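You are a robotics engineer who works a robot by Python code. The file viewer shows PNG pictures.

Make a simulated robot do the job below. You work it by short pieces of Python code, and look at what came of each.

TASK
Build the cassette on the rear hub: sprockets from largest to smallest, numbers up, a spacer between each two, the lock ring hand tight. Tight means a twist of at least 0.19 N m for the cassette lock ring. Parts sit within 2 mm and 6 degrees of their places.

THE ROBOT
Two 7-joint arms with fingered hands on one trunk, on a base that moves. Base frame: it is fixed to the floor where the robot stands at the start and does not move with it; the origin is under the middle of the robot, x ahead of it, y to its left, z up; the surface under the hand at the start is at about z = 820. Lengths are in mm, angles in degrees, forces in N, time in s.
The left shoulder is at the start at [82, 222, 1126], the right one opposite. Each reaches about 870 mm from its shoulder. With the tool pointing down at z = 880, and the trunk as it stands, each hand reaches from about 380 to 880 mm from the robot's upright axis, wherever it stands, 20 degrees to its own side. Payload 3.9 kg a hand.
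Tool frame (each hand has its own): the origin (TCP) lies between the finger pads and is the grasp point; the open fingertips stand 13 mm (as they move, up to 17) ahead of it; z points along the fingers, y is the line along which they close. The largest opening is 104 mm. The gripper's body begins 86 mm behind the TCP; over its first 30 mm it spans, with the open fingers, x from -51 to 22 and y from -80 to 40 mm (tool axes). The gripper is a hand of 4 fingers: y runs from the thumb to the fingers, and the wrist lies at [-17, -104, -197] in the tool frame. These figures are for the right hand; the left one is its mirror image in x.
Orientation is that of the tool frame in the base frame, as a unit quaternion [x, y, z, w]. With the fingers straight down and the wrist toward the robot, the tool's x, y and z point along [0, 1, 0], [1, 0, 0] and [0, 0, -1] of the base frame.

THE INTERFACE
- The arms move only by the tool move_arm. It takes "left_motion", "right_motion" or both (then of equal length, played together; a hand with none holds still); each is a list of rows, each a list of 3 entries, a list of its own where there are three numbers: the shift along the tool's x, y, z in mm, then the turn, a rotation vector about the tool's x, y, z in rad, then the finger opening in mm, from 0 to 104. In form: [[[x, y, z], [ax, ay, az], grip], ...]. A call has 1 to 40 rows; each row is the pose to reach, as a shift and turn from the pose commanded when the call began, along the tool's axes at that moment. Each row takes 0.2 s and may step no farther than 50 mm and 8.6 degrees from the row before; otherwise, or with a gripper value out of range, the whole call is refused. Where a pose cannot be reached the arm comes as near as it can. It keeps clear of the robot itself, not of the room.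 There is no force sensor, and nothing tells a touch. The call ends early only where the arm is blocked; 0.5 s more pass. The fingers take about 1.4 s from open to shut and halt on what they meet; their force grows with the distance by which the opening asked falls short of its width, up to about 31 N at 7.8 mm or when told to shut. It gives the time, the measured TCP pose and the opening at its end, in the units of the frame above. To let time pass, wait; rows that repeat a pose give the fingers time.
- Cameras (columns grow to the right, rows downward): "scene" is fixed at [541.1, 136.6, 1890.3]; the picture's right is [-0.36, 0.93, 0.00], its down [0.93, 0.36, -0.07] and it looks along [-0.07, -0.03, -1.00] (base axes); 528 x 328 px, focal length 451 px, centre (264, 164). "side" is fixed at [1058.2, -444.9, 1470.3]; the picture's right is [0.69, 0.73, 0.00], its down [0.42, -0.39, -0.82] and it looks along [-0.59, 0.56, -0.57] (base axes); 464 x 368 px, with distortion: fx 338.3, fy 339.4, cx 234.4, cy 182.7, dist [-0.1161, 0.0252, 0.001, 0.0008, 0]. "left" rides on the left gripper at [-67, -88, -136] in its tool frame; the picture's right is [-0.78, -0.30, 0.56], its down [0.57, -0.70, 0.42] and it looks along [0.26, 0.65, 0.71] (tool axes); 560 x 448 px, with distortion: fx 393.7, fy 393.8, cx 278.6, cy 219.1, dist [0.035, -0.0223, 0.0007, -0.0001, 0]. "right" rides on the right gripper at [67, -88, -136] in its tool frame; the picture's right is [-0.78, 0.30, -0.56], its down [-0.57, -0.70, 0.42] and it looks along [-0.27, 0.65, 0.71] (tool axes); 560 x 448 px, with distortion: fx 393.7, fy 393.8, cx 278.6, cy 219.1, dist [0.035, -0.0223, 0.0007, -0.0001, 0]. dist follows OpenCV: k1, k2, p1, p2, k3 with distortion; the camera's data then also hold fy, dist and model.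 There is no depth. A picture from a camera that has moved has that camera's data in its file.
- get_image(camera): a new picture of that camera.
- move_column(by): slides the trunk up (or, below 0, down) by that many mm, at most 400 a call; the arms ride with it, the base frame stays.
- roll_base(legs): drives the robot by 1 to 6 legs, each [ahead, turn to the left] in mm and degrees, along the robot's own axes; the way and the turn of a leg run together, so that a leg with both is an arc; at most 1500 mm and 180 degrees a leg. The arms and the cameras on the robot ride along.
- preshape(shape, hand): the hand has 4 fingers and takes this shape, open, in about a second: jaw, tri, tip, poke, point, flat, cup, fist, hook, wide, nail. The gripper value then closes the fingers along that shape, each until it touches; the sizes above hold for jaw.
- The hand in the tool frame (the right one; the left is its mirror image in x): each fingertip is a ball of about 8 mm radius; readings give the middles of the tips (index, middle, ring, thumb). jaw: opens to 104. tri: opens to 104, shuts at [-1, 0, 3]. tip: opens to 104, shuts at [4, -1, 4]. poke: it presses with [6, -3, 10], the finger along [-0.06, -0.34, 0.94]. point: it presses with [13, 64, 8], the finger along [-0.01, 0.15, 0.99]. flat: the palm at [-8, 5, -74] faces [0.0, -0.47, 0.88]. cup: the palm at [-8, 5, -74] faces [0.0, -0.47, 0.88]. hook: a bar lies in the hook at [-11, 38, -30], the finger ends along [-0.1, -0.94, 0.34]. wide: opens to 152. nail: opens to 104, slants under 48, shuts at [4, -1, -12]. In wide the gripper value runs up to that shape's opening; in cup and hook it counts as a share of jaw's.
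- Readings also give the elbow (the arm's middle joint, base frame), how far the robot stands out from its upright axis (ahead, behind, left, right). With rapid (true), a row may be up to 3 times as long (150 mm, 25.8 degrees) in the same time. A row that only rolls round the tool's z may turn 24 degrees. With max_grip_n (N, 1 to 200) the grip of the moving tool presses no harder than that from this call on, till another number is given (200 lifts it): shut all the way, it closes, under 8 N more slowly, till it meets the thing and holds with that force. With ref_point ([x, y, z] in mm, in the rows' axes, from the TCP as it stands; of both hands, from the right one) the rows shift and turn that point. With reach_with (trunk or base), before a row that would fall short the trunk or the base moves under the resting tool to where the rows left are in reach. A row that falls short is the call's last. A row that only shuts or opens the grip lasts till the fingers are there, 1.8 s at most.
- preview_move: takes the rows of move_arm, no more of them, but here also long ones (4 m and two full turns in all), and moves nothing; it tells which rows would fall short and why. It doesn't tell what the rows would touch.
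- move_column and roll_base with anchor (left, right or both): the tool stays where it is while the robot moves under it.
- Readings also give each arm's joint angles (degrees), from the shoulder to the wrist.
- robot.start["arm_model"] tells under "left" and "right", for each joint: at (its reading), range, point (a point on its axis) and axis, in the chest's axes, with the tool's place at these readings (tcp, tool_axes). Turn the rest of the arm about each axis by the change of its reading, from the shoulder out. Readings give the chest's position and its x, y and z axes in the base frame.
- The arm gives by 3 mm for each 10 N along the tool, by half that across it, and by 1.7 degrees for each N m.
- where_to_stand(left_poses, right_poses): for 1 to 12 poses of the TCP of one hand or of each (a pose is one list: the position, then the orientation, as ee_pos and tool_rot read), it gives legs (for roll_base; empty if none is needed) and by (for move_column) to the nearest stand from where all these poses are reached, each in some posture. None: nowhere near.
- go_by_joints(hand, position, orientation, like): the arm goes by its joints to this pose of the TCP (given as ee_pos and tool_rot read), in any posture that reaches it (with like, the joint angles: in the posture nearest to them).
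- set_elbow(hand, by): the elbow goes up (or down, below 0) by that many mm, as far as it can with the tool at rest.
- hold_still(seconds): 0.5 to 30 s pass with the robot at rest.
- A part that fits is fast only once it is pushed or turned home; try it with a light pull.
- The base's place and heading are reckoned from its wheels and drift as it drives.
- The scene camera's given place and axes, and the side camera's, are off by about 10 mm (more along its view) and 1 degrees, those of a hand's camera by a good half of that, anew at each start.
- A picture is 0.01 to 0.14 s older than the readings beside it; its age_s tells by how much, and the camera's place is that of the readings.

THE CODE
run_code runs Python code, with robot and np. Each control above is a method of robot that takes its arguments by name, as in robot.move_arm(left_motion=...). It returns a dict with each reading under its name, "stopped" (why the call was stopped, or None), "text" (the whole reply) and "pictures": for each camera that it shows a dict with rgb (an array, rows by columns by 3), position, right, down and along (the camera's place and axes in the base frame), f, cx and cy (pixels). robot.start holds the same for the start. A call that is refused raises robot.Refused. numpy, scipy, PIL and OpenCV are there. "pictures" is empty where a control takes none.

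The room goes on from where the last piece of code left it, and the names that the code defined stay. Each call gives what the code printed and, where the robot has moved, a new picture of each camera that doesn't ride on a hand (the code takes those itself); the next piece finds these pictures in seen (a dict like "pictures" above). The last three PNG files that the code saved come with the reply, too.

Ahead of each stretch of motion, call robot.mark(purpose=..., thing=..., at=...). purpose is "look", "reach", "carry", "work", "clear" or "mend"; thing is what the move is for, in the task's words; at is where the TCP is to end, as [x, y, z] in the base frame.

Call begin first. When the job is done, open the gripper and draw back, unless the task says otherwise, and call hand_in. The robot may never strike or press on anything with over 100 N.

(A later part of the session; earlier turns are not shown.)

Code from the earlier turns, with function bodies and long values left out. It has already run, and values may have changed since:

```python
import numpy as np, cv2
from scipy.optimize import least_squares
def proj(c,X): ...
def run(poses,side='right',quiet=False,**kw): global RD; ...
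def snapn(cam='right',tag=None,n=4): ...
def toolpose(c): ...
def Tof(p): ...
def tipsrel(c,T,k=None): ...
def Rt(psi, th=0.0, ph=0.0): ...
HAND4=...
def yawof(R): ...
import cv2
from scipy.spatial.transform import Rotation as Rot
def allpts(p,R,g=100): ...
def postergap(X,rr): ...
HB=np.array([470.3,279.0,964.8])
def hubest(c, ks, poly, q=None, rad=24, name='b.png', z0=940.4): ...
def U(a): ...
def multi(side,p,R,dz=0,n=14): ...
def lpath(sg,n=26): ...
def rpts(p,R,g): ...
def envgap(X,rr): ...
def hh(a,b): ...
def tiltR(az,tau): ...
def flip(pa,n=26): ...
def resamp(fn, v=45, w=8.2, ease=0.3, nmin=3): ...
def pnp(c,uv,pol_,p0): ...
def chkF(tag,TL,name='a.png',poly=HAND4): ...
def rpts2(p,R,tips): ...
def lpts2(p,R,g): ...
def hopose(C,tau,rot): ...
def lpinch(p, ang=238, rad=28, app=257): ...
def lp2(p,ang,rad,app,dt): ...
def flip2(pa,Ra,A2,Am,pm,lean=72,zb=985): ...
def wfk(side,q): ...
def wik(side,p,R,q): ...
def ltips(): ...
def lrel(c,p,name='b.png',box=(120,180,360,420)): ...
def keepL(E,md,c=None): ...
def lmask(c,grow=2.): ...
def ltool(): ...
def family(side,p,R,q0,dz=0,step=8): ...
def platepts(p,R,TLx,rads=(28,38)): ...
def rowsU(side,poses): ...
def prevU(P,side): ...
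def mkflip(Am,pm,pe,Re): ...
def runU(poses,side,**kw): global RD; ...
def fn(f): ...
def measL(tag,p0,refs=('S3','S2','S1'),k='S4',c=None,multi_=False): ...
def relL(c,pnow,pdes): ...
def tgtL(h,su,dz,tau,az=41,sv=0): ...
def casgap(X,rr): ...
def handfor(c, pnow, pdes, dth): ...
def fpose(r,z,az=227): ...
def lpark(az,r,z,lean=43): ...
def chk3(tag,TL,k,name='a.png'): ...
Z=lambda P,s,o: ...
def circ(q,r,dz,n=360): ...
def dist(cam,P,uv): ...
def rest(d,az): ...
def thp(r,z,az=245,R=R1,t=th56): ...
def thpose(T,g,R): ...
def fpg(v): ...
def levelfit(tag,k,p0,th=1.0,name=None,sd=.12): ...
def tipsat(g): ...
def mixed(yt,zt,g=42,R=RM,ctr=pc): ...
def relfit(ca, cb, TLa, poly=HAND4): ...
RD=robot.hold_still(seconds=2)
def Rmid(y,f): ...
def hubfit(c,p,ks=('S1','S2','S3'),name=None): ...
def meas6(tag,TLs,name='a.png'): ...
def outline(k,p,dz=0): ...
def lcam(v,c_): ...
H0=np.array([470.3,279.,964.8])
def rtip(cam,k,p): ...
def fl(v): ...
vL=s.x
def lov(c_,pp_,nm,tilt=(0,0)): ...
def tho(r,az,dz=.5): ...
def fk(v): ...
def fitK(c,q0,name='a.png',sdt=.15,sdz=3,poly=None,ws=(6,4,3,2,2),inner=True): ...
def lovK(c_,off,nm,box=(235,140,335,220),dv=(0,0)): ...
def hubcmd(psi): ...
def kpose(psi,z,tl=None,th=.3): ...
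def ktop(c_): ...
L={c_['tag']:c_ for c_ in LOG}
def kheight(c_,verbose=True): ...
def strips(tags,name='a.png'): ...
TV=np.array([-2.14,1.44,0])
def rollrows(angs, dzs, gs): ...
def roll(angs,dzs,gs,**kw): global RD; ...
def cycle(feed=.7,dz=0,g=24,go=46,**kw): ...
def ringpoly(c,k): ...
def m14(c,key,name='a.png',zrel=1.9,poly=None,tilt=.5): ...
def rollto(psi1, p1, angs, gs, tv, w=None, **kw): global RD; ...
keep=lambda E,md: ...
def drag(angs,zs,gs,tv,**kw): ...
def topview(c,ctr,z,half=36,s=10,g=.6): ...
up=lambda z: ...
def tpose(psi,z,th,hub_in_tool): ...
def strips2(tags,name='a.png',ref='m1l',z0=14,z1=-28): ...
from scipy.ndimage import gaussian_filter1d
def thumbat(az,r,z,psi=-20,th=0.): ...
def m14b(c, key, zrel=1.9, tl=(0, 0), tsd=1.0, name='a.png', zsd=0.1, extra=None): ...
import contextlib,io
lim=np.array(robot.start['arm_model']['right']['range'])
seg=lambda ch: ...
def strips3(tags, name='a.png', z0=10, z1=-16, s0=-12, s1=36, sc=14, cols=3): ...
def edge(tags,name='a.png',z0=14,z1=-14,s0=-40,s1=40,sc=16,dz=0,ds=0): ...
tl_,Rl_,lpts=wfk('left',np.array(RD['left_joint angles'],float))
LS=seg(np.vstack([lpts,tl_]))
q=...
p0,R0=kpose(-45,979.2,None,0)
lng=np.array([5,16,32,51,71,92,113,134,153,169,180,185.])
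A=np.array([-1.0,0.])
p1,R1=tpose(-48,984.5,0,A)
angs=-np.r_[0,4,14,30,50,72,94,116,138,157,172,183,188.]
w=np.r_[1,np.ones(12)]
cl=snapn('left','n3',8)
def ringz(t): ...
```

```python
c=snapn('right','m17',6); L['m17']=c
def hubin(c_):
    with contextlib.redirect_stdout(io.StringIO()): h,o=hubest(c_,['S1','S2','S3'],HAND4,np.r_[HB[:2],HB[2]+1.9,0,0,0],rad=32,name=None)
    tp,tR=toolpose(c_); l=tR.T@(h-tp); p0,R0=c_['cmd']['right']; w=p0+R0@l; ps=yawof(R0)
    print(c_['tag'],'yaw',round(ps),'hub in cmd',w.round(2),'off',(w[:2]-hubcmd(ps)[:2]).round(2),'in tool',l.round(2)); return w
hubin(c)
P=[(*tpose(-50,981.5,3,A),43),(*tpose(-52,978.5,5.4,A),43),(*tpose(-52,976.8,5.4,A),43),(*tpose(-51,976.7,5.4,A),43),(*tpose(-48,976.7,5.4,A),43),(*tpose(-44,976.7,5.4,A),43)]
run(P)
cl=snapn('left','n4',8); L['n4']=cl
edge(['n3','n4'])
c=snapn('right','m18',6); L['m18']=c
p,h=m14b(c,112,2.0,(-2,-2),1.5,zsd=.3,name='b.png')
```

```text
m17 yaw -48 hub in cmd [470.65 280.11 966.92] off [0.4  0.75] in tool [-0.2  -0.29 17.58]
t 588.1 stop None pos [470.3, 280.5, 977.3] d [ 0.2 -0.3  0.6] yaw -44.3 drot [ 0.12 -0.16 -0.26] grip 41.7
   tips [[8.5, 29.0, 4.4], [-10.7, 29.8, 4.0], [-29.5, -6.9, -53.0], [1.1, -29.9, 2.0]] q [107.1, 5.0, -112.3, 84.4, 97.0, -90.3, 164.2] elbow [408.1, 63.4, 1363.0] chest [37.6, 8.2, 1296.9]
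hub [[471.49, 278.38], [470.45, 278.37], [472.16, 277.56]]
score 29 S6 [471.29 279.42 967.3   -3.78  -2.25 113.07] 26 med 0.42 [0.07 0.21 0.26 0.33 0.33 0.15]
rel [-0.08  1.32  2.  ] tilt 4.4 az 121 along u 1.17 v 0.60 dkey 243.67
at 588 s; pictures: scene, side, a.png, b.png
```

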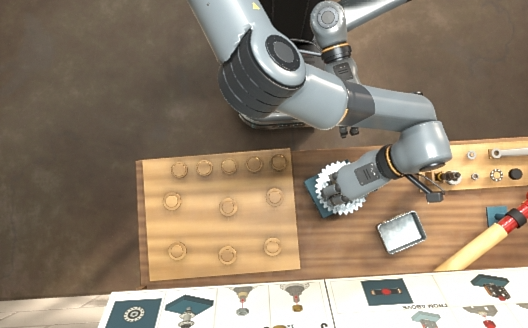

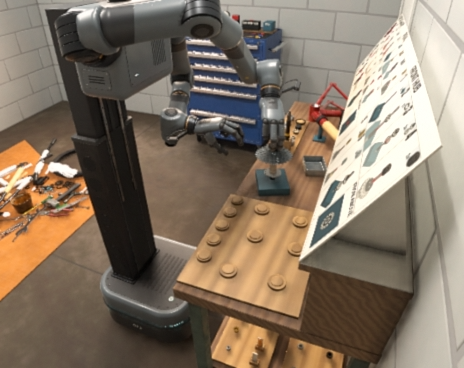

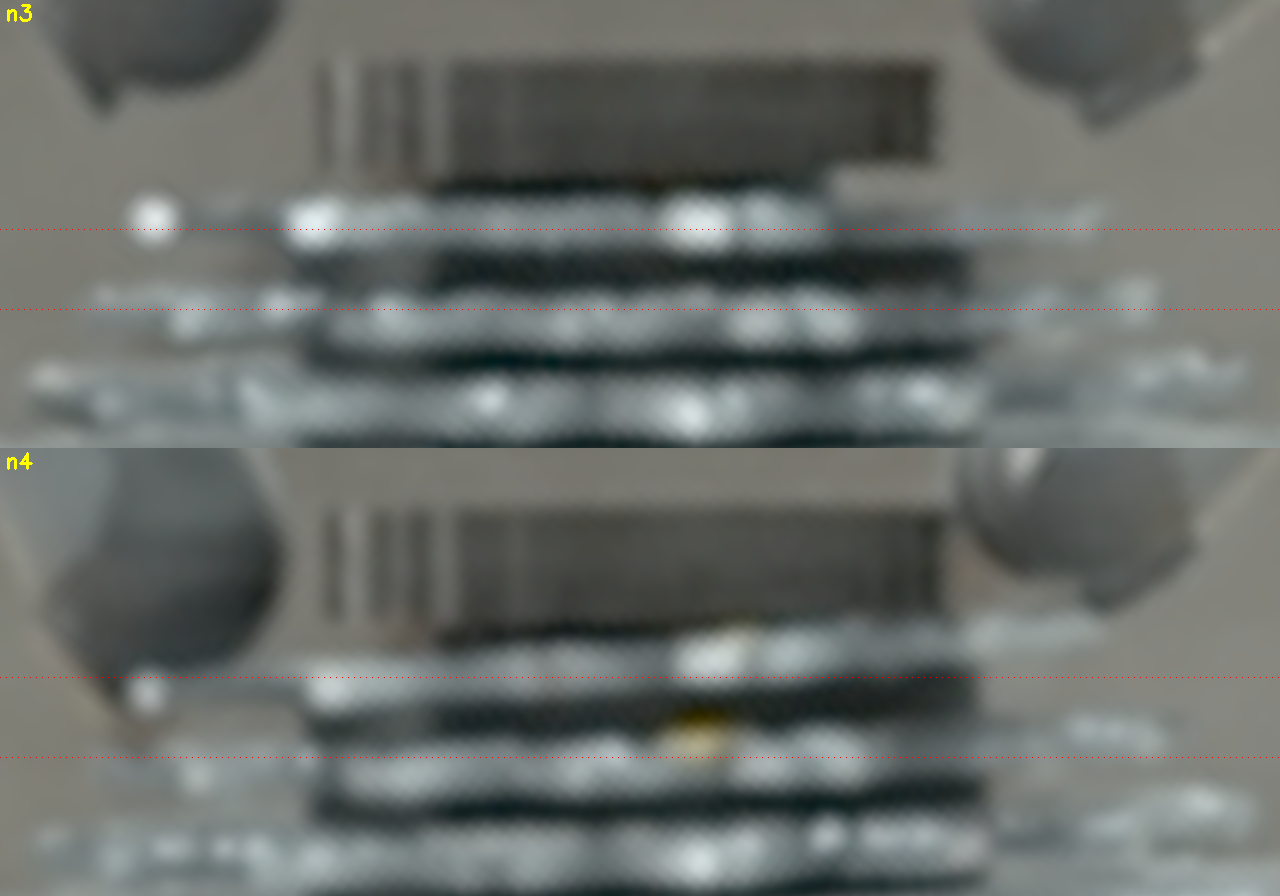

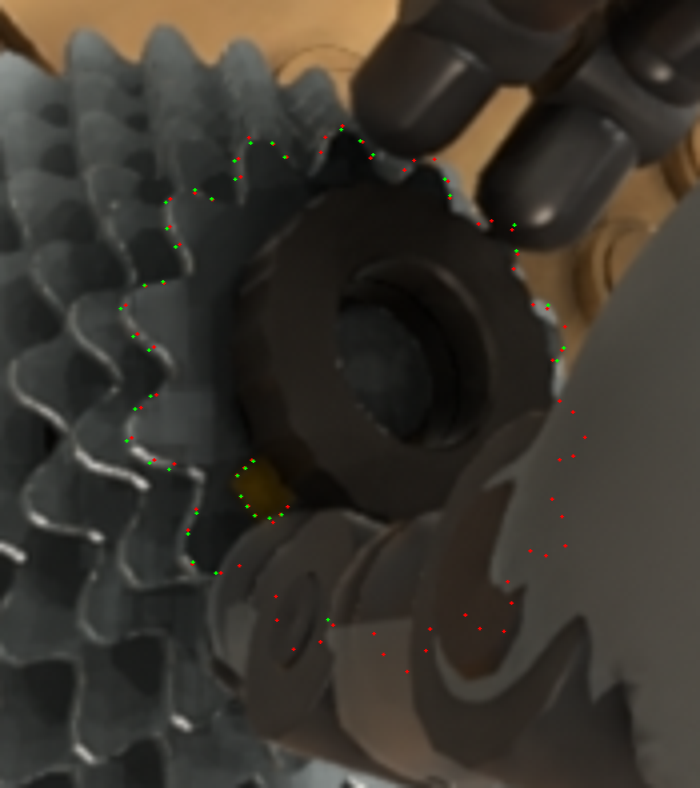

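```python
P=[(*tpose(-47,976.8,7,A),43),(*tpose(-47,976.8,8.2,A),43),(*tpose(-44,976.8,8.2,A),43),(*tpose(-40,976.8,8.2,A),43)]
run(P)
cl=snapn('left','n5',8); L['n5']=cl
edge(['n4','n5'])
c=snapn('right','m19',6); L['m19']=c
p,h=m14b(c,113,1.5,(-3.5,-2.5),1.5,zsd=.3,name='b.png')
```

```text
t 589.4 stop None pos [470.6, 280.6, 978.2] d [ 1.1 -0.6  1.4] yaw -40.2 drot [ 0.4  0.2 -0.2] grip 43.4
   tips [[8.5, 29.0, 4.4], [-10.7, 29.8, 4.0], [-29.5, -6.9, -53.0], [-0.8, -30.6, 2.8]] q [107.7, 4.1, -113.2, 85.6, 94.6, -90.6, 162.9] elbow [404.2, 66.5, 1362.4] chest [37.5, 8.2, 1297.0]
hub [[469.44, 278.41], [469.76, 278.24], [470.14, 277.89]]
score 29 S6 [469.29 279.19 966.78  -2.38  -2.19 115.63] 24 med 0.13 [0.09 0.22 0.26 0.23 0.3  0.13]
rel [-0.49  1.01  1.48] tilt 3.2 az 133 along u 1.07 v 0.33 dkey 246.23
at 589 s; pictures: scene, side, a.png, b.png
```

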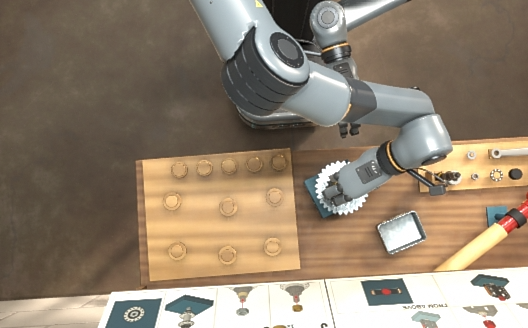

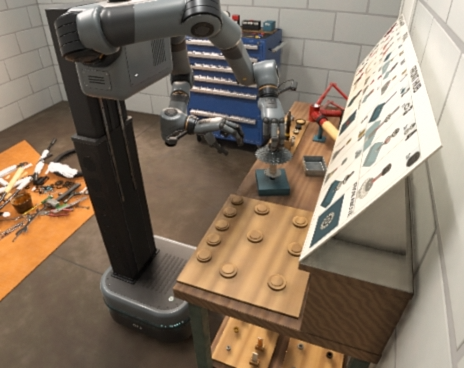

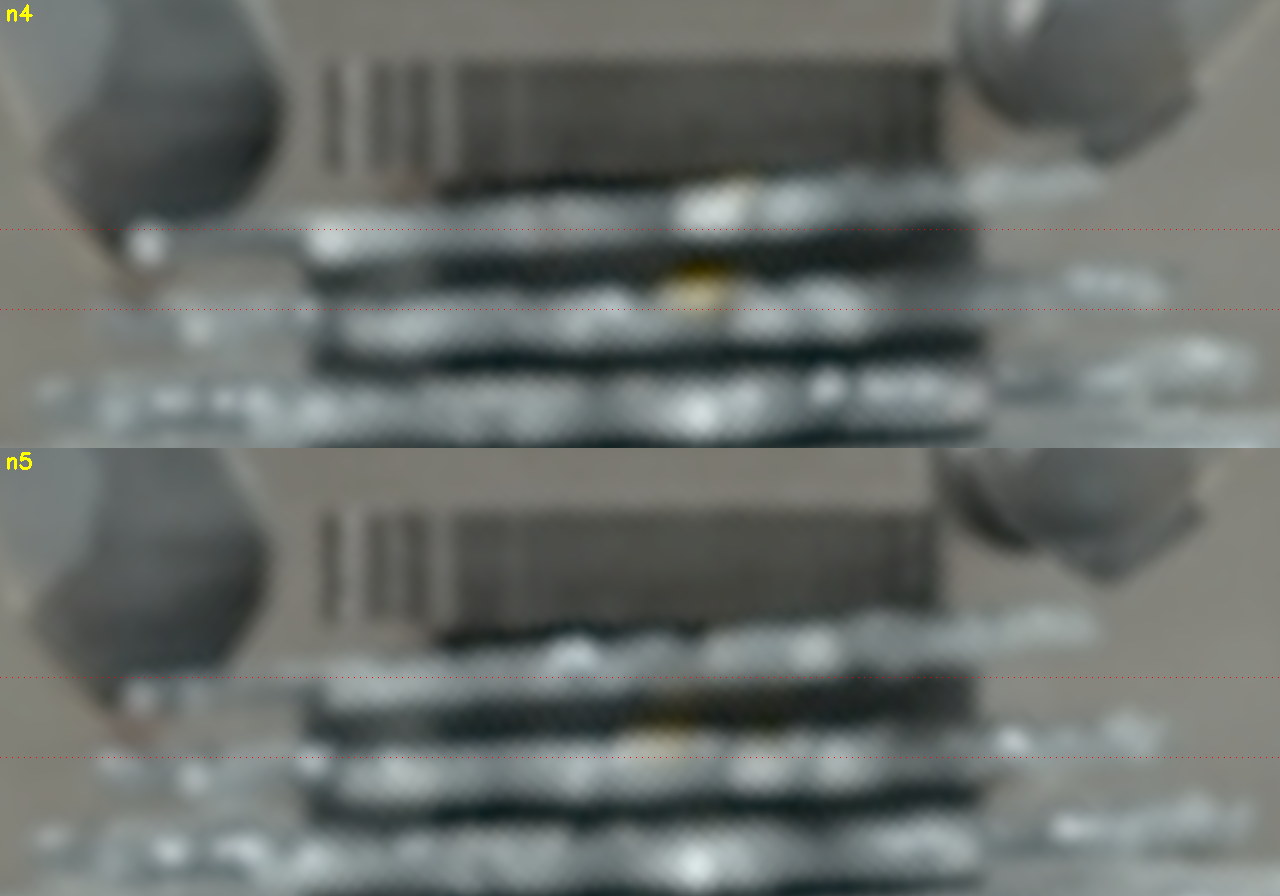

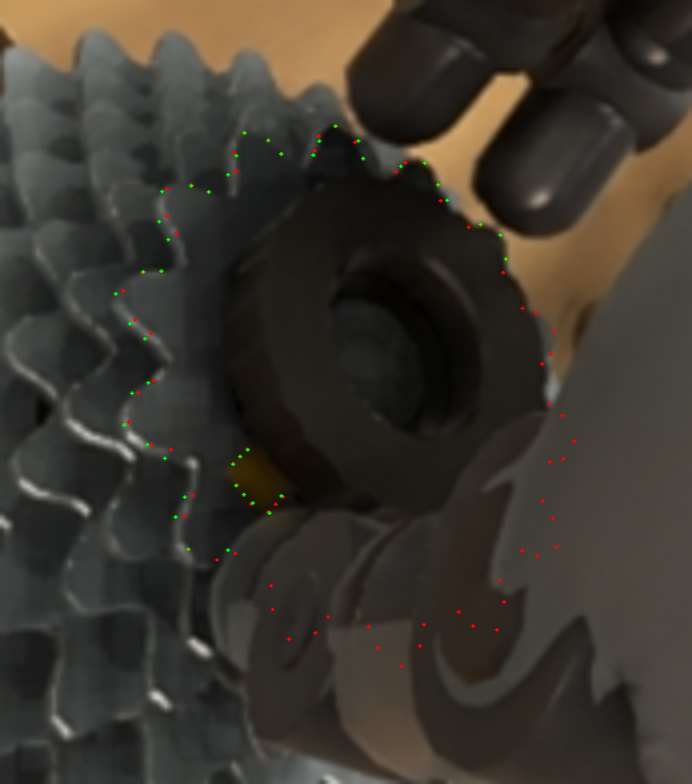

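```python
A2=A+[0,1.0]
P=[(*tpose(-38.5,976.3,5.8,A),43),(*tpose(-37,976.0,3,A),43),(*tpose(-35.5,976.1,.3,A),43),(*tpose(-34,976.4,-2,A),43),(*tpose(-30,976.4,-2.2,A),43),(*tpose(-25,976.4,-2.2,A2),43),(*tpose(-21,976.4,-2.2,A2),43)]
run(P)
cl=snapn('left','n6',8); L['n6']=cl
edge(['n5','n6'])
c=snapn('right','m20',6); L['m20']=c
p,h=m14b(c,125,2.6,(0,0),1.5,zsd=.3,name='b.png')
```

```text
t 591.3 stop None pos [469.0, 278.6, 979.4] d [-0.9 -1.7  3. ] yaw -21.0 drot [-0.43 -0.55 -0.03] grip 41.5
   tips [[8.5, 29.0, 4.4], [-10.7, 27.4, 3.5], [-29.5, -6.9, -53.0], [-0.8, -30.6, 2.8]] q [109.0, 15.1, -114.7, 100.1, 83.2, -76.1, 152.7] elbow [435.6, 29.2, 1394.6] chest [35.7, 8.5, 1301.5]
hub [[468.8, 277.91], [469.3, 277.94], [469.62, 277.66]]
score 31 S6 [468.15 278.89 967.83   1.04   1.49 118.53] 23 med 0.20 [0.11 0.15 0.26 0.26 0.3  0.13]
rel [-1.09  1.05  2.53] tilt 1.8 az 325 along u -1.49 v -0.24 dkey 249.13
at 591 s; pictures: scene, side, a.png, b.png
```

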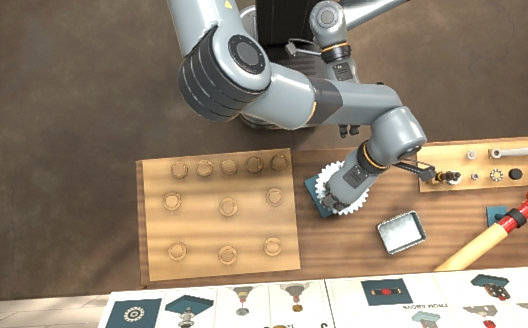

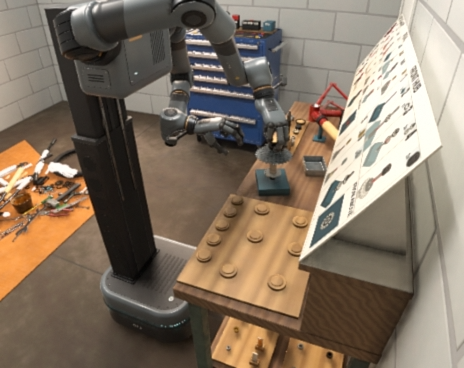

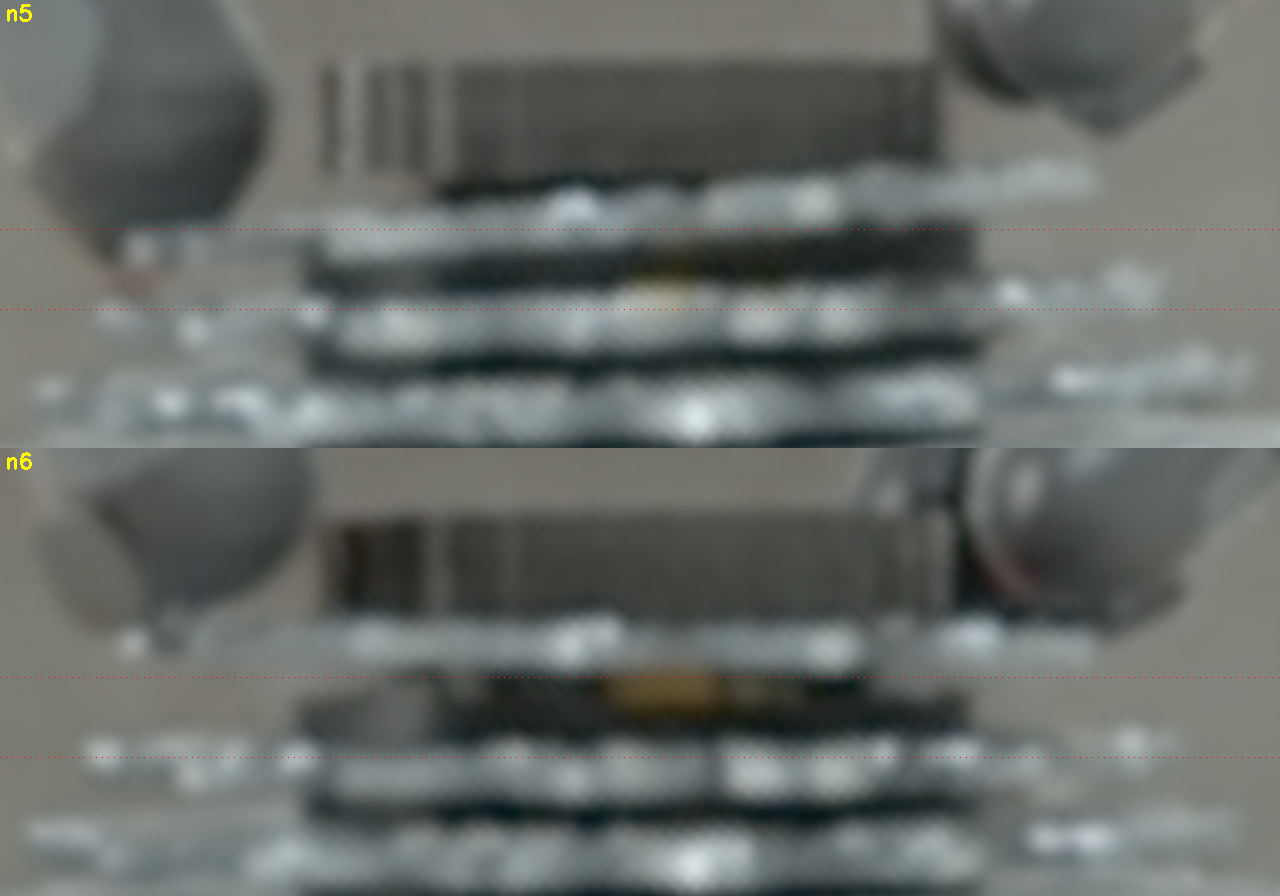

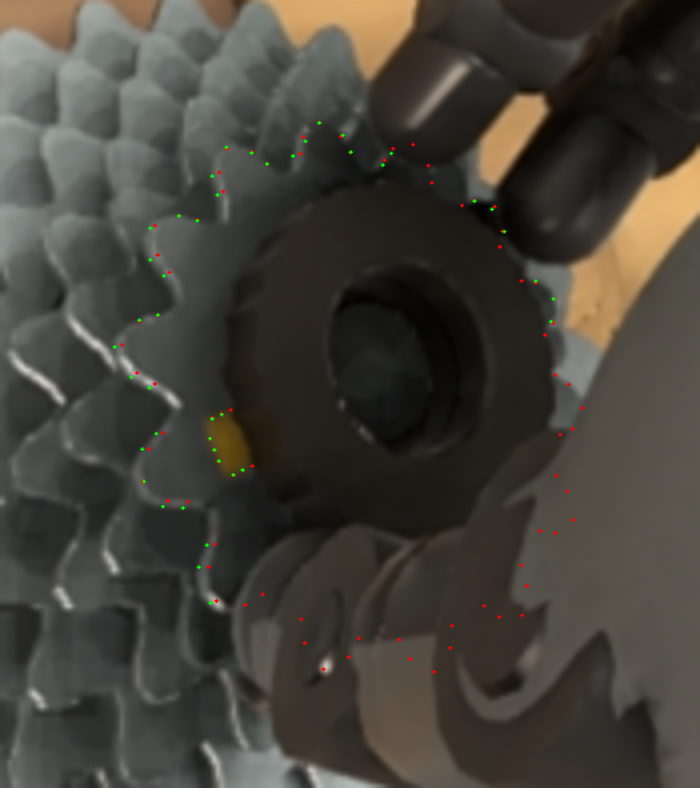

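```python
P=[(*tpose(-21,980,-1.5,A2),43),(*tpose(-21,982.5,-.5,A2),48),(*tpose(-21,982.5,.5,A2),62)]
run(P)
cl=snapn('left','n7',8); L['n7']=cl
edge(['n3','n6','n7'])
c=snapn('right','m21',6); L['m21']=c
p,h=m14b(c,118.5,2.6,(0,0),.5,zsd=.2,name='b.png'); hubin(c); tipsrel(c,Tof(p))
```

```text
t 592.4 stop None pos [469.9, 281.1, 982.3] d [ 0.5  0.6 -0.2] yaw -20.9 drot [-0.07  0.02  0.06] grip 61.2
   tips [[9.6, 38.3, 3.6], [-11.4, 38.8, 4.4], [-29.5, -6.9, -53.0], [-0.9, -39.9, 2.7]] q [109.7, 14.0, -114.9, 100.1, 82.9, -77.5, 153.7] elbow [429.2, 29.5, 1395.8] chest [37.9, 8.5, 1301.7]
hub [[471.06, 279.34], [471.08, 279.16], [471.34, 279.07]]
score 35 S6 [469.71 280.58 968.1   -0.3   -1.25 118.64] 26 med 0.11 [0.08 0.11 0.17 0.21 0.25 0.1 ]
rel [-1.45  1.39  2.8 ] tilt 1.3 az 166 along u 1.73 v 1.01 dkey 249.24
m21 yaw -21 hub in cmd [469.66 279.45 965.47] off [-0.38  0.28] in tool [-0.88  0.51 17.03]
   tip r 41.4 ang -126.2 h 9.2 
   tip r 42.3 ang -155.2 h 8.5 
   tip r 29.6 ang 122.3 h 66.5 
   tip r 37.9 ang 41.9 h 11.1 
   in tool [ 0.1  -1.84 13.34] axis [-0.27 -0.74] tool [471.29 279.89 981.45]
at 592 s; pictures: scene, side, a.png, b.png
```

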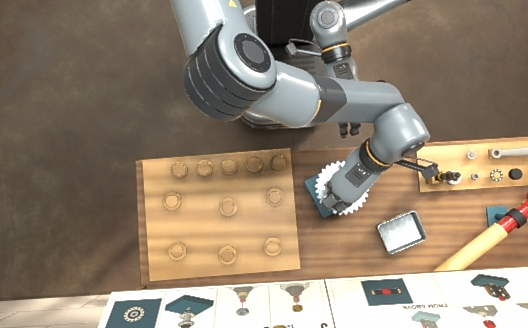

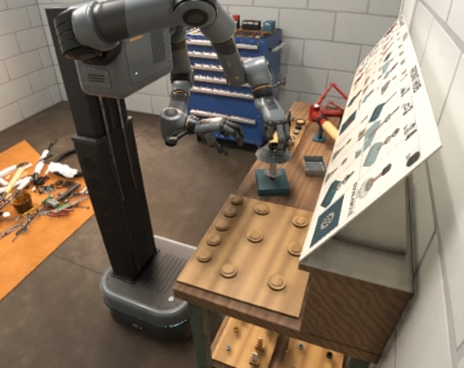

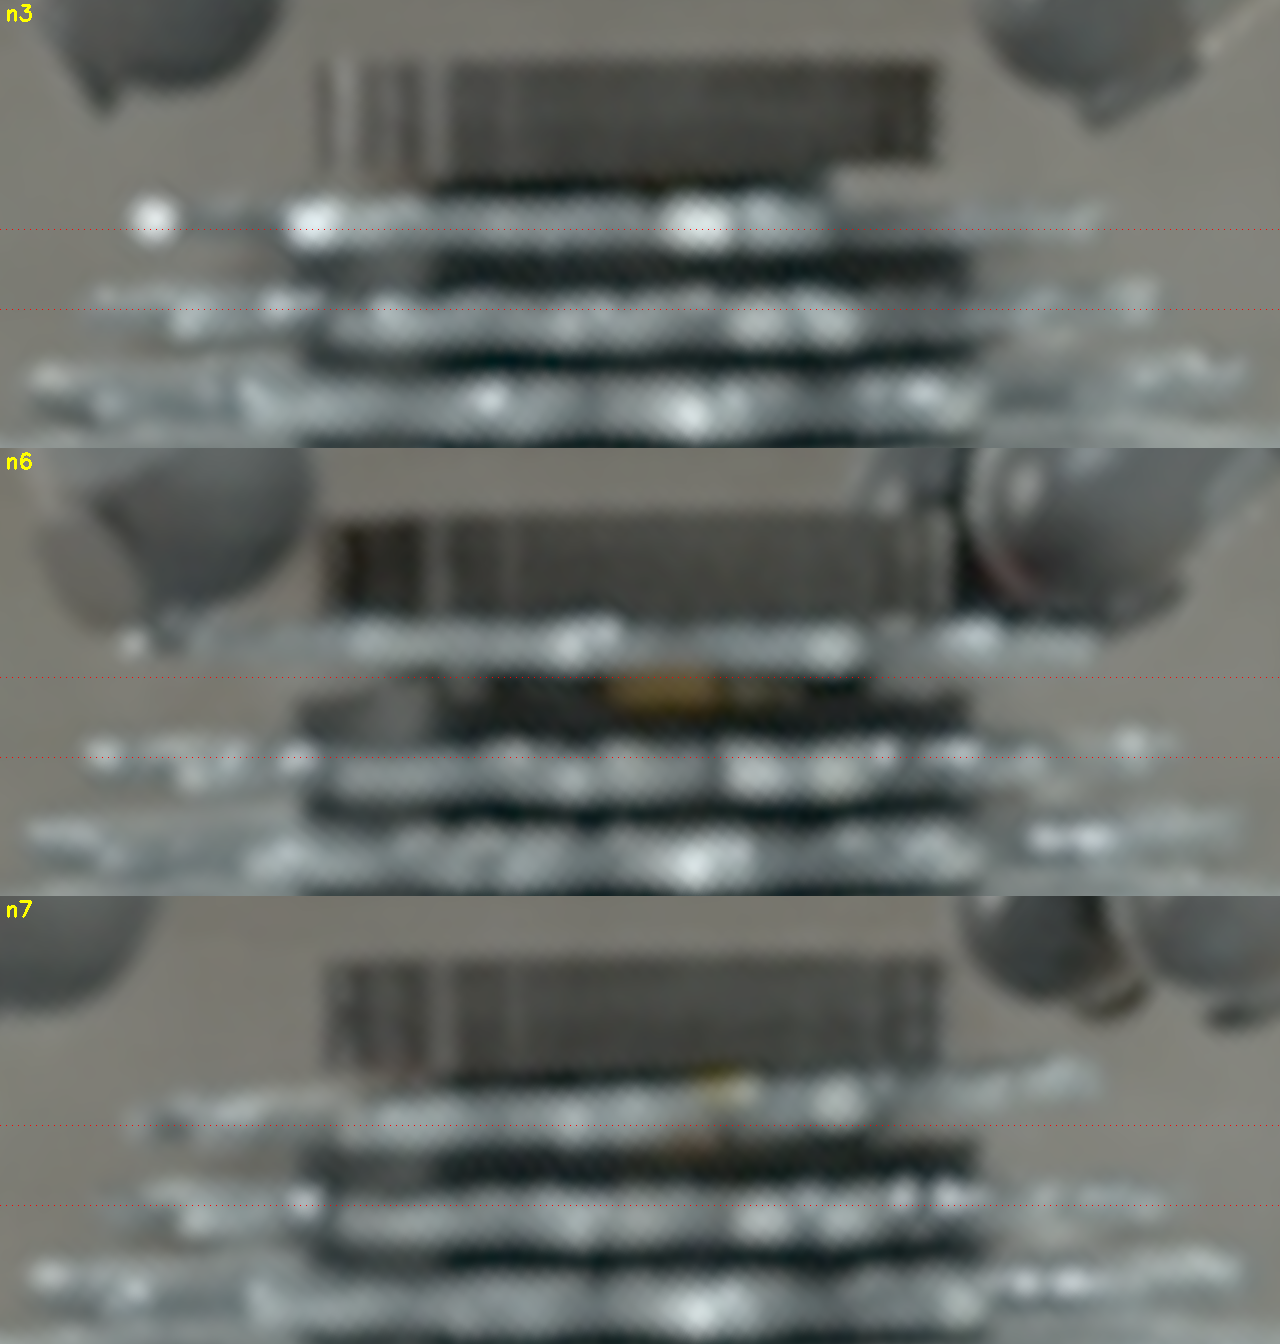

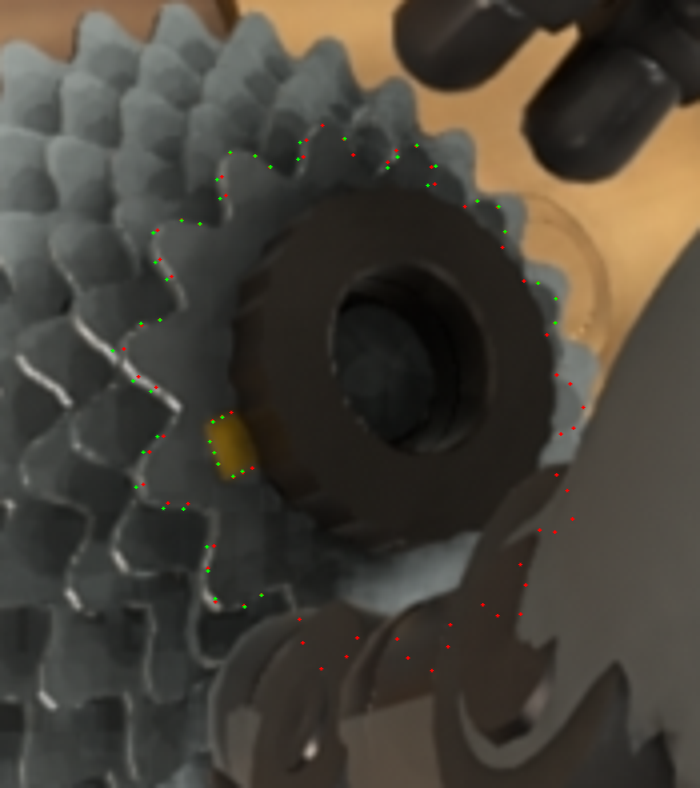

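```python
B1=np.array([-1.6,4.7])
P=[(*tpose(-21,980,2.5,(A2+B1)/2),58),(*tpose(-21,976.5,4.3,B1),56),(*tpose(-21,973,4.3,B1),56),(*tpose(-21,971.4,4.3,B1),56)]
run(P)
cl=snapn('left','n8',8); L['n8']=cl
edge(['n7','n8'],s0=-48,s1=48,sc=14)
c=snapn('right','m22',6); L['m22']=c
p,h=m14b(c,118.5,2.6,(0,0),1,zsd=.2,name='b.png'); hubin(c); tipsrel(c,Tof(p))
```

```text
t 593.6 stop None pos [465.4, 281.7, 971.6] d [ 0.  -1.   0.2] yaw -20.9 drot [0.   0.18 0.13] grip 56.5
   tips [[10.6, 36.3, 3.8], [-11.3, 36.0, 4.0], [-29.5, -6.9, -53.0], [-0.8, -37.4, 2.7]] q [107.4, 11.2, -114.5, 98.3, 80.1, -81.7, 155.8] elbow [424.6, 43.2, 1378.1] chest [38.2, 8.2, 1299.6]
hub [[470.72, 279.65], [470.97, 279.48], [471.28, 279.31]]
score 25 S6 [468.85 280.29 968.03   1.52   0.4  118.68] 21 med 0.14 [0.13 0.13 0.19 0.23 0.22 0.19]
rel [-2.13  0.81  2.73] tilt 1.6 az 285 along u -1.33 v 1.86 dkey 249.28
m22 yaw -21 hub in cmd [469.1  279.5  964.73] off [-0.93  0.32] in tool [-1.63  4.1   7.  ]
   tip r 36.2 ang -119.7 h 3.3 
   tip r 35.0 ang -155.4 h 3.5 
   tip r 30.2 ang 102.4 h 56.7 
   tip r 39.5 ang 39.3 h -2.1 
   in tool [-1.65  2.13  4.2 ] axis [-1.18  5.23] tool [467.16 282.69 972.06]
at 594 s; pictures: scene, side, a.png, b.png
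```

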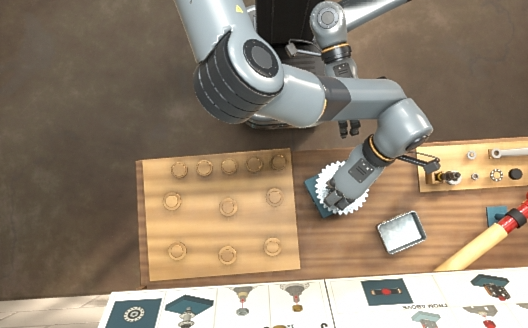

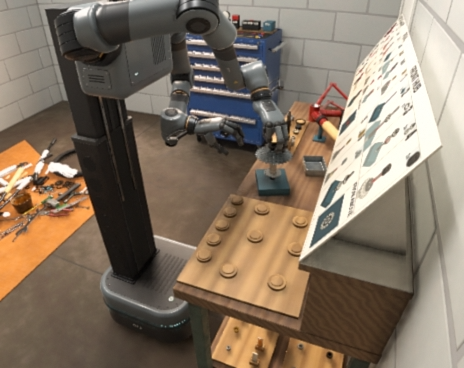

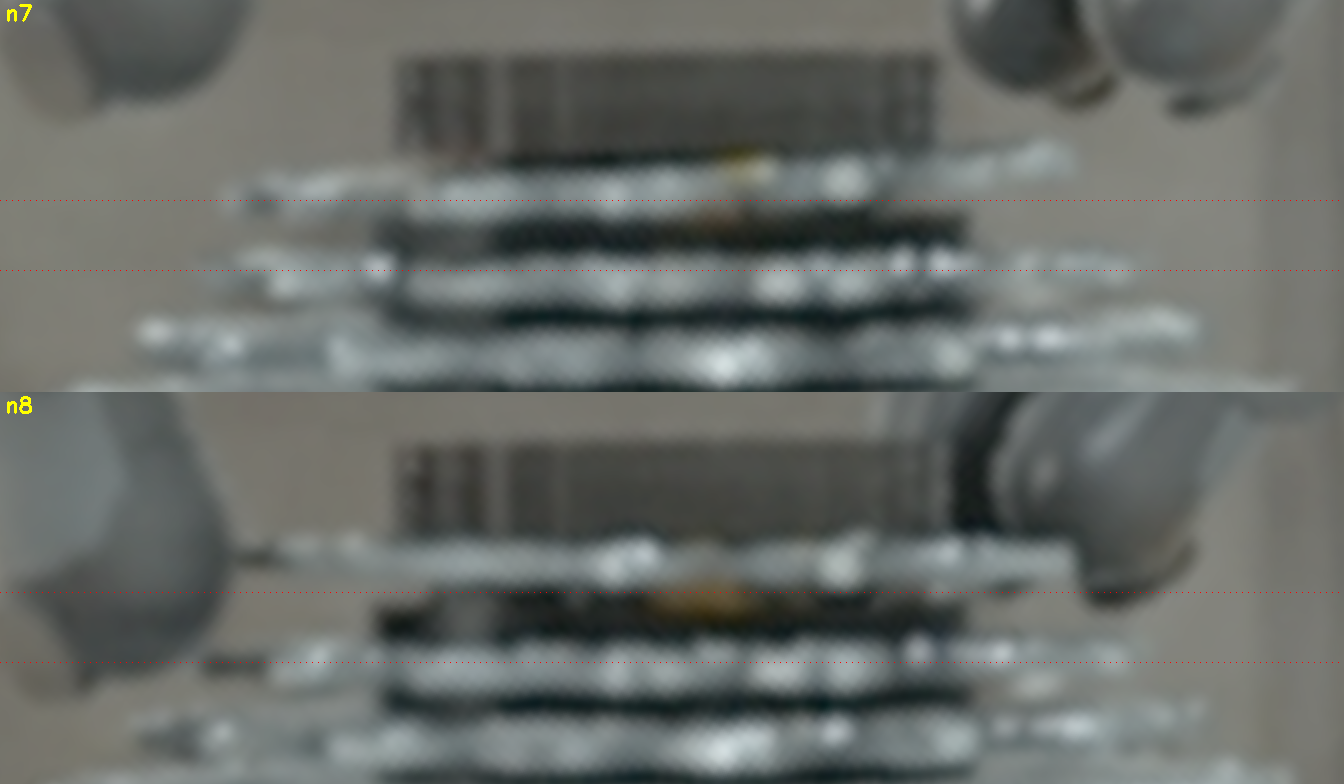

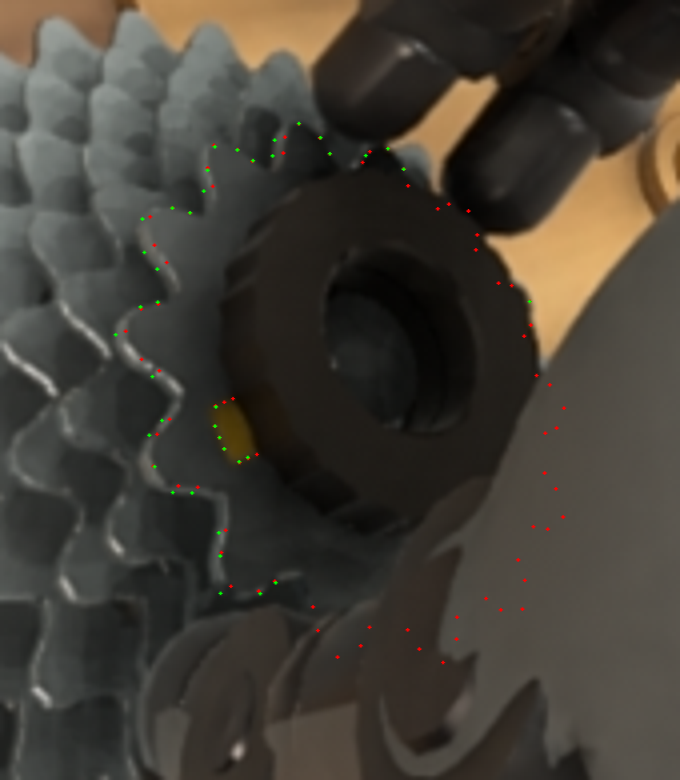

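```python
B2=np.array([-1.6,2.8])
P=[(*tpose(-21,971.4,4.3,B2),50.5),(*tpose(-21,971.5,4.3,B2),50.5)]+[(*tpose(ps,971.6,4.3,B2),50.5) for ps in (-19,-14,-8,-3,-1)]
run(P,max_grip_n=9)
cl=snapn('left','n9',8); L['n9']=cl
edge(['n8','n9'],s0=-48,s1=48,sc=14)
c=snapn('right','m23',6); L['m23']=c
p,h=m14b(c,137,2.6,(0,0),1,zsd=.2,name='b.png'); hubin(c); tipsrel(c,Tof(p))
```

```text
t 595.4 stop None pos [466.0, 278.6, 973.0] d [-0.2 -2.1  1.4] yaw -1.2 drot [-0.12 -0.24 -0.22] grip 51.5
   tips [[9.9, 32.8, 3.6], [-10.4, 34.6, 3.1], [-30.4, -5.9, -58.9], [0.1, -33.8, 3.3]] q [107.1, 18.1, -117.2, 108.2, 63.5, -75.3, 147.5] elbow [445.3, 14.5, 1385.1] chest [36.4, 6.6, 1297.5]
hub [[470.57, 279.12], [470.82, 279.15], [470.99, 278.94]]
score 28 S6 [470.08 278.66 967.72   0.05   1.12 136.76] 20 med 0.20 [0.15 0.1  0.19 0.28 0.21 0.14]
rel [-0.71 -0.4   2.42] tilt 1.1 az 357 along u -0.69 v 0.43 dkey 267.36
m23 yaw -1 hub in cmd [469.16 279.3  964.07] off [-0.71  0.27] in tool [-1.35  2.41  7.73]
   tip r 33.3 ang -117.7 h 3.8 
   tip r 34.2 ang -152.8 h 4.4 
   tip r 31.9 ang 107.2 h 62.0 
   tip r 35.0 ang 39.5 h -2.6 
   in tool [-1.56  1.27  4.2 ] axis [0.03 5.77] tool [468.51 280.25 971.8 ]
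at 595 s; pictures: scene, side, a.png, b.png
```

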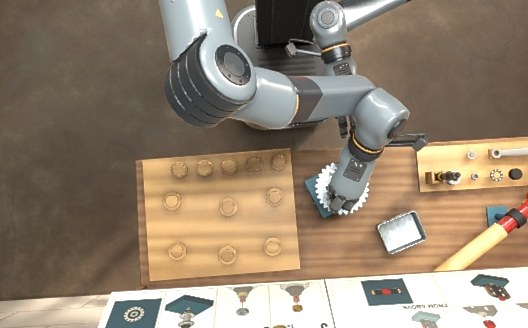

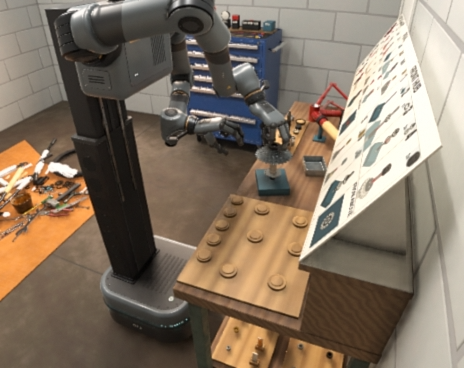

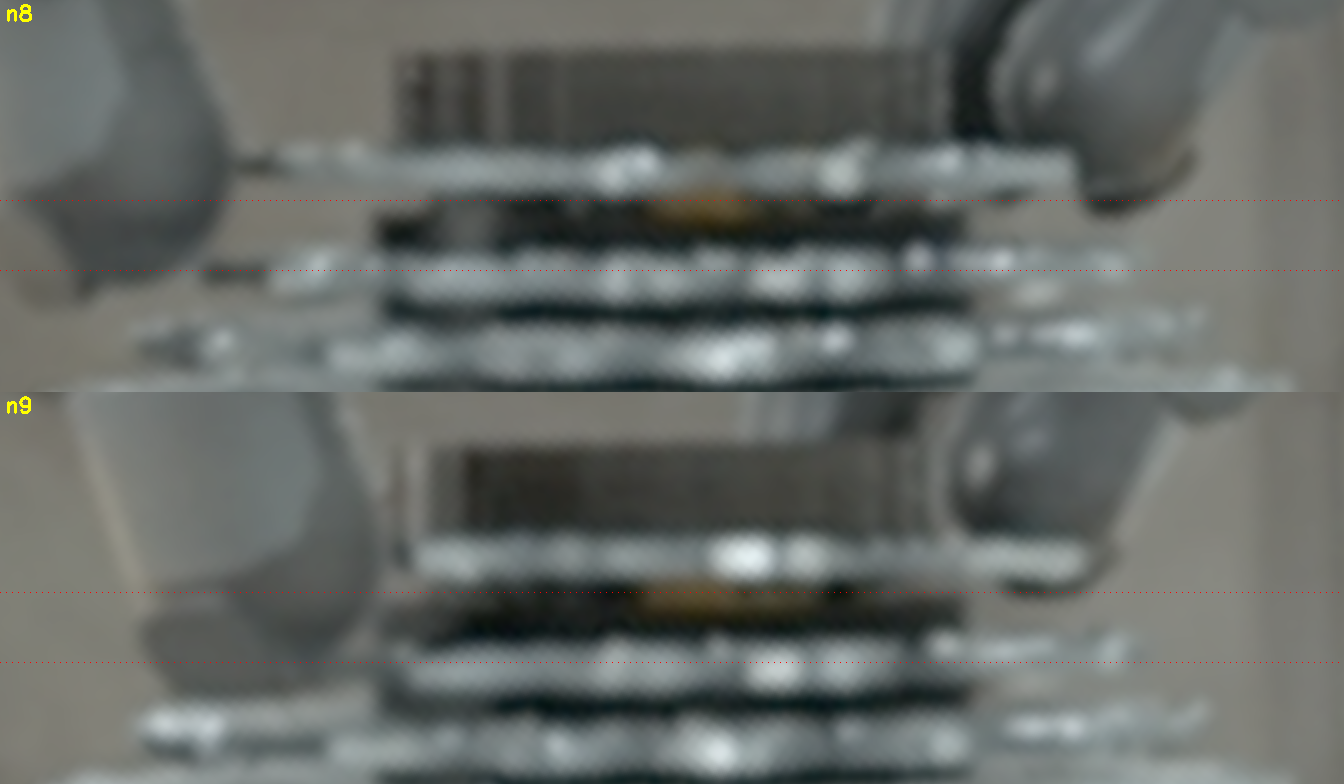

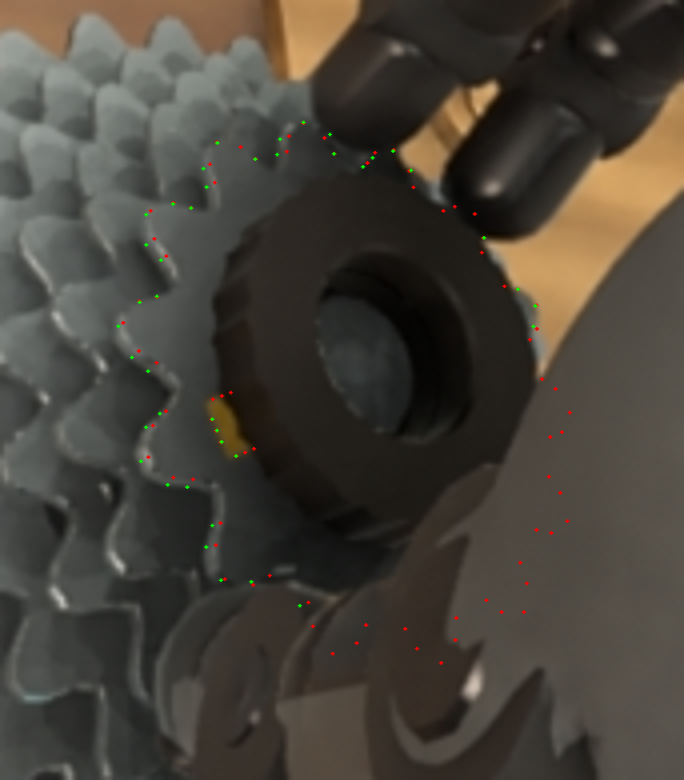

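```python
B3=np.array([-1.4,4.2])
P=[(*tpose(0,972.0,4.3,(B2+B3)/2),50.5),(*tpose(3,972.2,4.3,B3),50.5)]+[(*tpose(ps,972.2,4.3,B3),50.5) for ps in (9,17,25,31,34)]
run(P)
cl=snapn('left','n10',8); L['n10']=cl
edge(['n9','n10'],s0=-48,s1=48,sc=14)
c=snapn('right','m24',6); L['m24']=c
p,h=m14b(c,170,2.6,(0,0),1,zsd=.2,name='b.png'); hubin(c); tipsrel(c,Tof(p))
```

```text
t 597.2 stop None pos [466.3, 276.1, 974.4] d [ 1.7 -1.   2.2] yaw 33.7 drot [-0.03 -0.28 -0.27] grip 49.9
   tips [[10.0, 32.0, 4.3], [-10.9, 35.0, 4.0], [-30.5, -6.6, -57.4], [1.2, -33.4, 2.6]] q [108.8, 29.1, -127.0, 117.1, 34.5, -54.1, 133.5] elbow [468.8, -37.0, 1407.8] chest [37.0, 8.5, 1298.8]
hub [[469.64, 279.4], [469.73, 279.33], [469.77, 279.22]]
score 25 S6 [470.11 279.32 967.89  -1.02   2.43 157.84] 14 med 0.21 [0.21 0.06 0.2  0.38 0.28 0.14]
rel [0.39 0.   2.59] tilt 2.6 az 23 along u 0.36 v 0.15 dkey 288.44
m24 yaw 34 hub in cmd [467.74 279.84 964.09] off [-1.85  1.04] in tool [0.49 3.53 8.4 ]
   tip r 30.3 ang -105.9 h 3.5 
   tip r 33.7 ang -143.9 h 4.3 
   tip r 35.0 ang 116.5 h 60.3 
   tip r 36.4 ang 55.1 h -2.9 
   in tool [0.61 3.04 4.24] axis [-0.57  7.14] tool [467.65 276.94 971.88]
at 597 s; pictures: scene, side, a.png, b.png
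```

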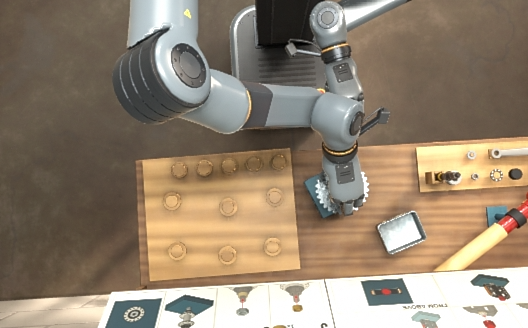

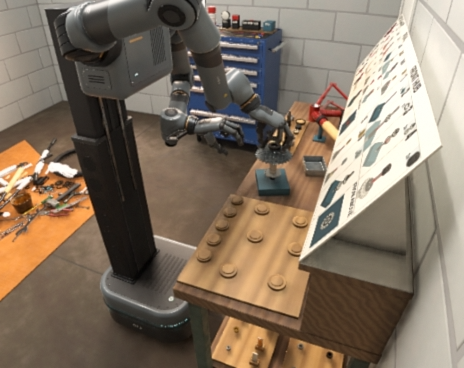

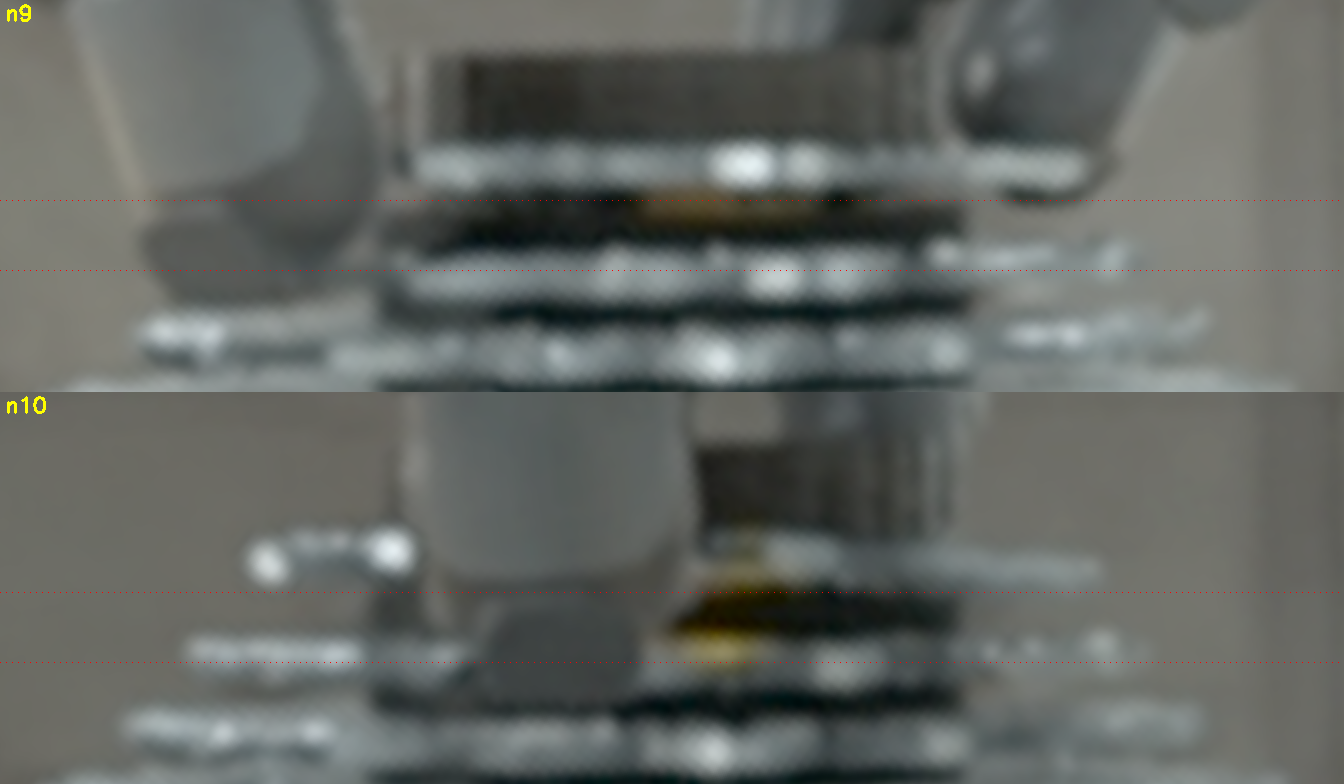

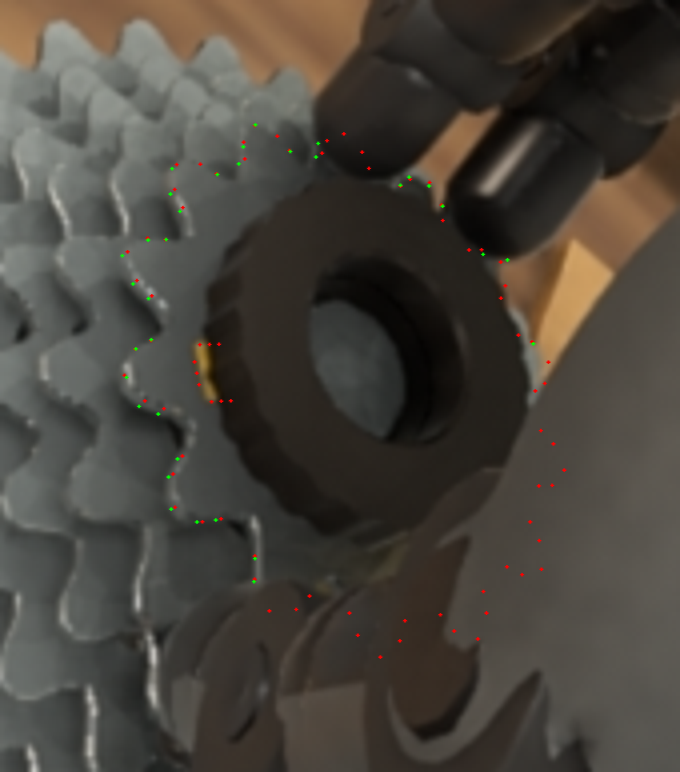

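```python
C1=np.array([-.8,-2.6])
P=[(*tpose(34,974.5,4.3,B3),58),(*tpose(34,977,2,(B3+C1)/2),58),(*tpose(34,978,-2,C1),56)]
run(P)
cl=snapn('left','n11',8); L['n11']=cl
edge(['n10','n11'],s0=-48,s1=48,sc=14)
c=snapn('right','m25',6); L['m25']=c
p,h=m14b(c,157,1.8,(-1,2.4),1,zsd=.2,name='b.png'); hubin(c); tipsrel(c,Tof(p))
```

```text
t 598.3 stop None pos [473.5, 280.0, 978.3] d [ 1.9 -1.1  0.3] yaw 34.1 drot [-0.02  0.11  0.05] grip 55.0
   tips [[10.1, 35.3, 3.9], [-10.7, 35.4, 3.9], [-29.8, -6.5, -53.8], [-0.7, -35.8, 2.3]] q [111.8, 29.2, -126.2, 114.5, 46.3, -46.5, 125.2] elbow [461.1, -35.2, 1423.5] chest [37.6, 8.2, 1297.8]
hub [[470.71, 278.31], [470.87, 278.25], [471.06, 278.08]]
score 29 S6 [472.31 278.39 967.15  -1.36   2.21 158.52] 15 med 0.21 [0.17 0.06 0.19 0.45 0.29 0.16]
rel [1.43 0.18 1.85] tilt 2.6 az 32 along u 1.31 v 0.60 dkey 289.12
m25 yaw 34 hub in cmd [468.95 278.63 965.62] off [-0.63 -0.17] in tool [-0.59 -3.2  12.5 ]
   tip r 38.7 ang -107.3 h 7.3 
   tip r 38.3 ang -138.7 h 7.3 
   tip r 28.9 ang 135.2 h 64.7 
   tip r 34.1 ang 54.5 h 8.4 
   in tool [-1.32 -1.76 10.95] axis [-0.05  0.39] tool [473.38 280.7  978.03]
at 598 s; pictures: scene, side, a.png, b.png
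```

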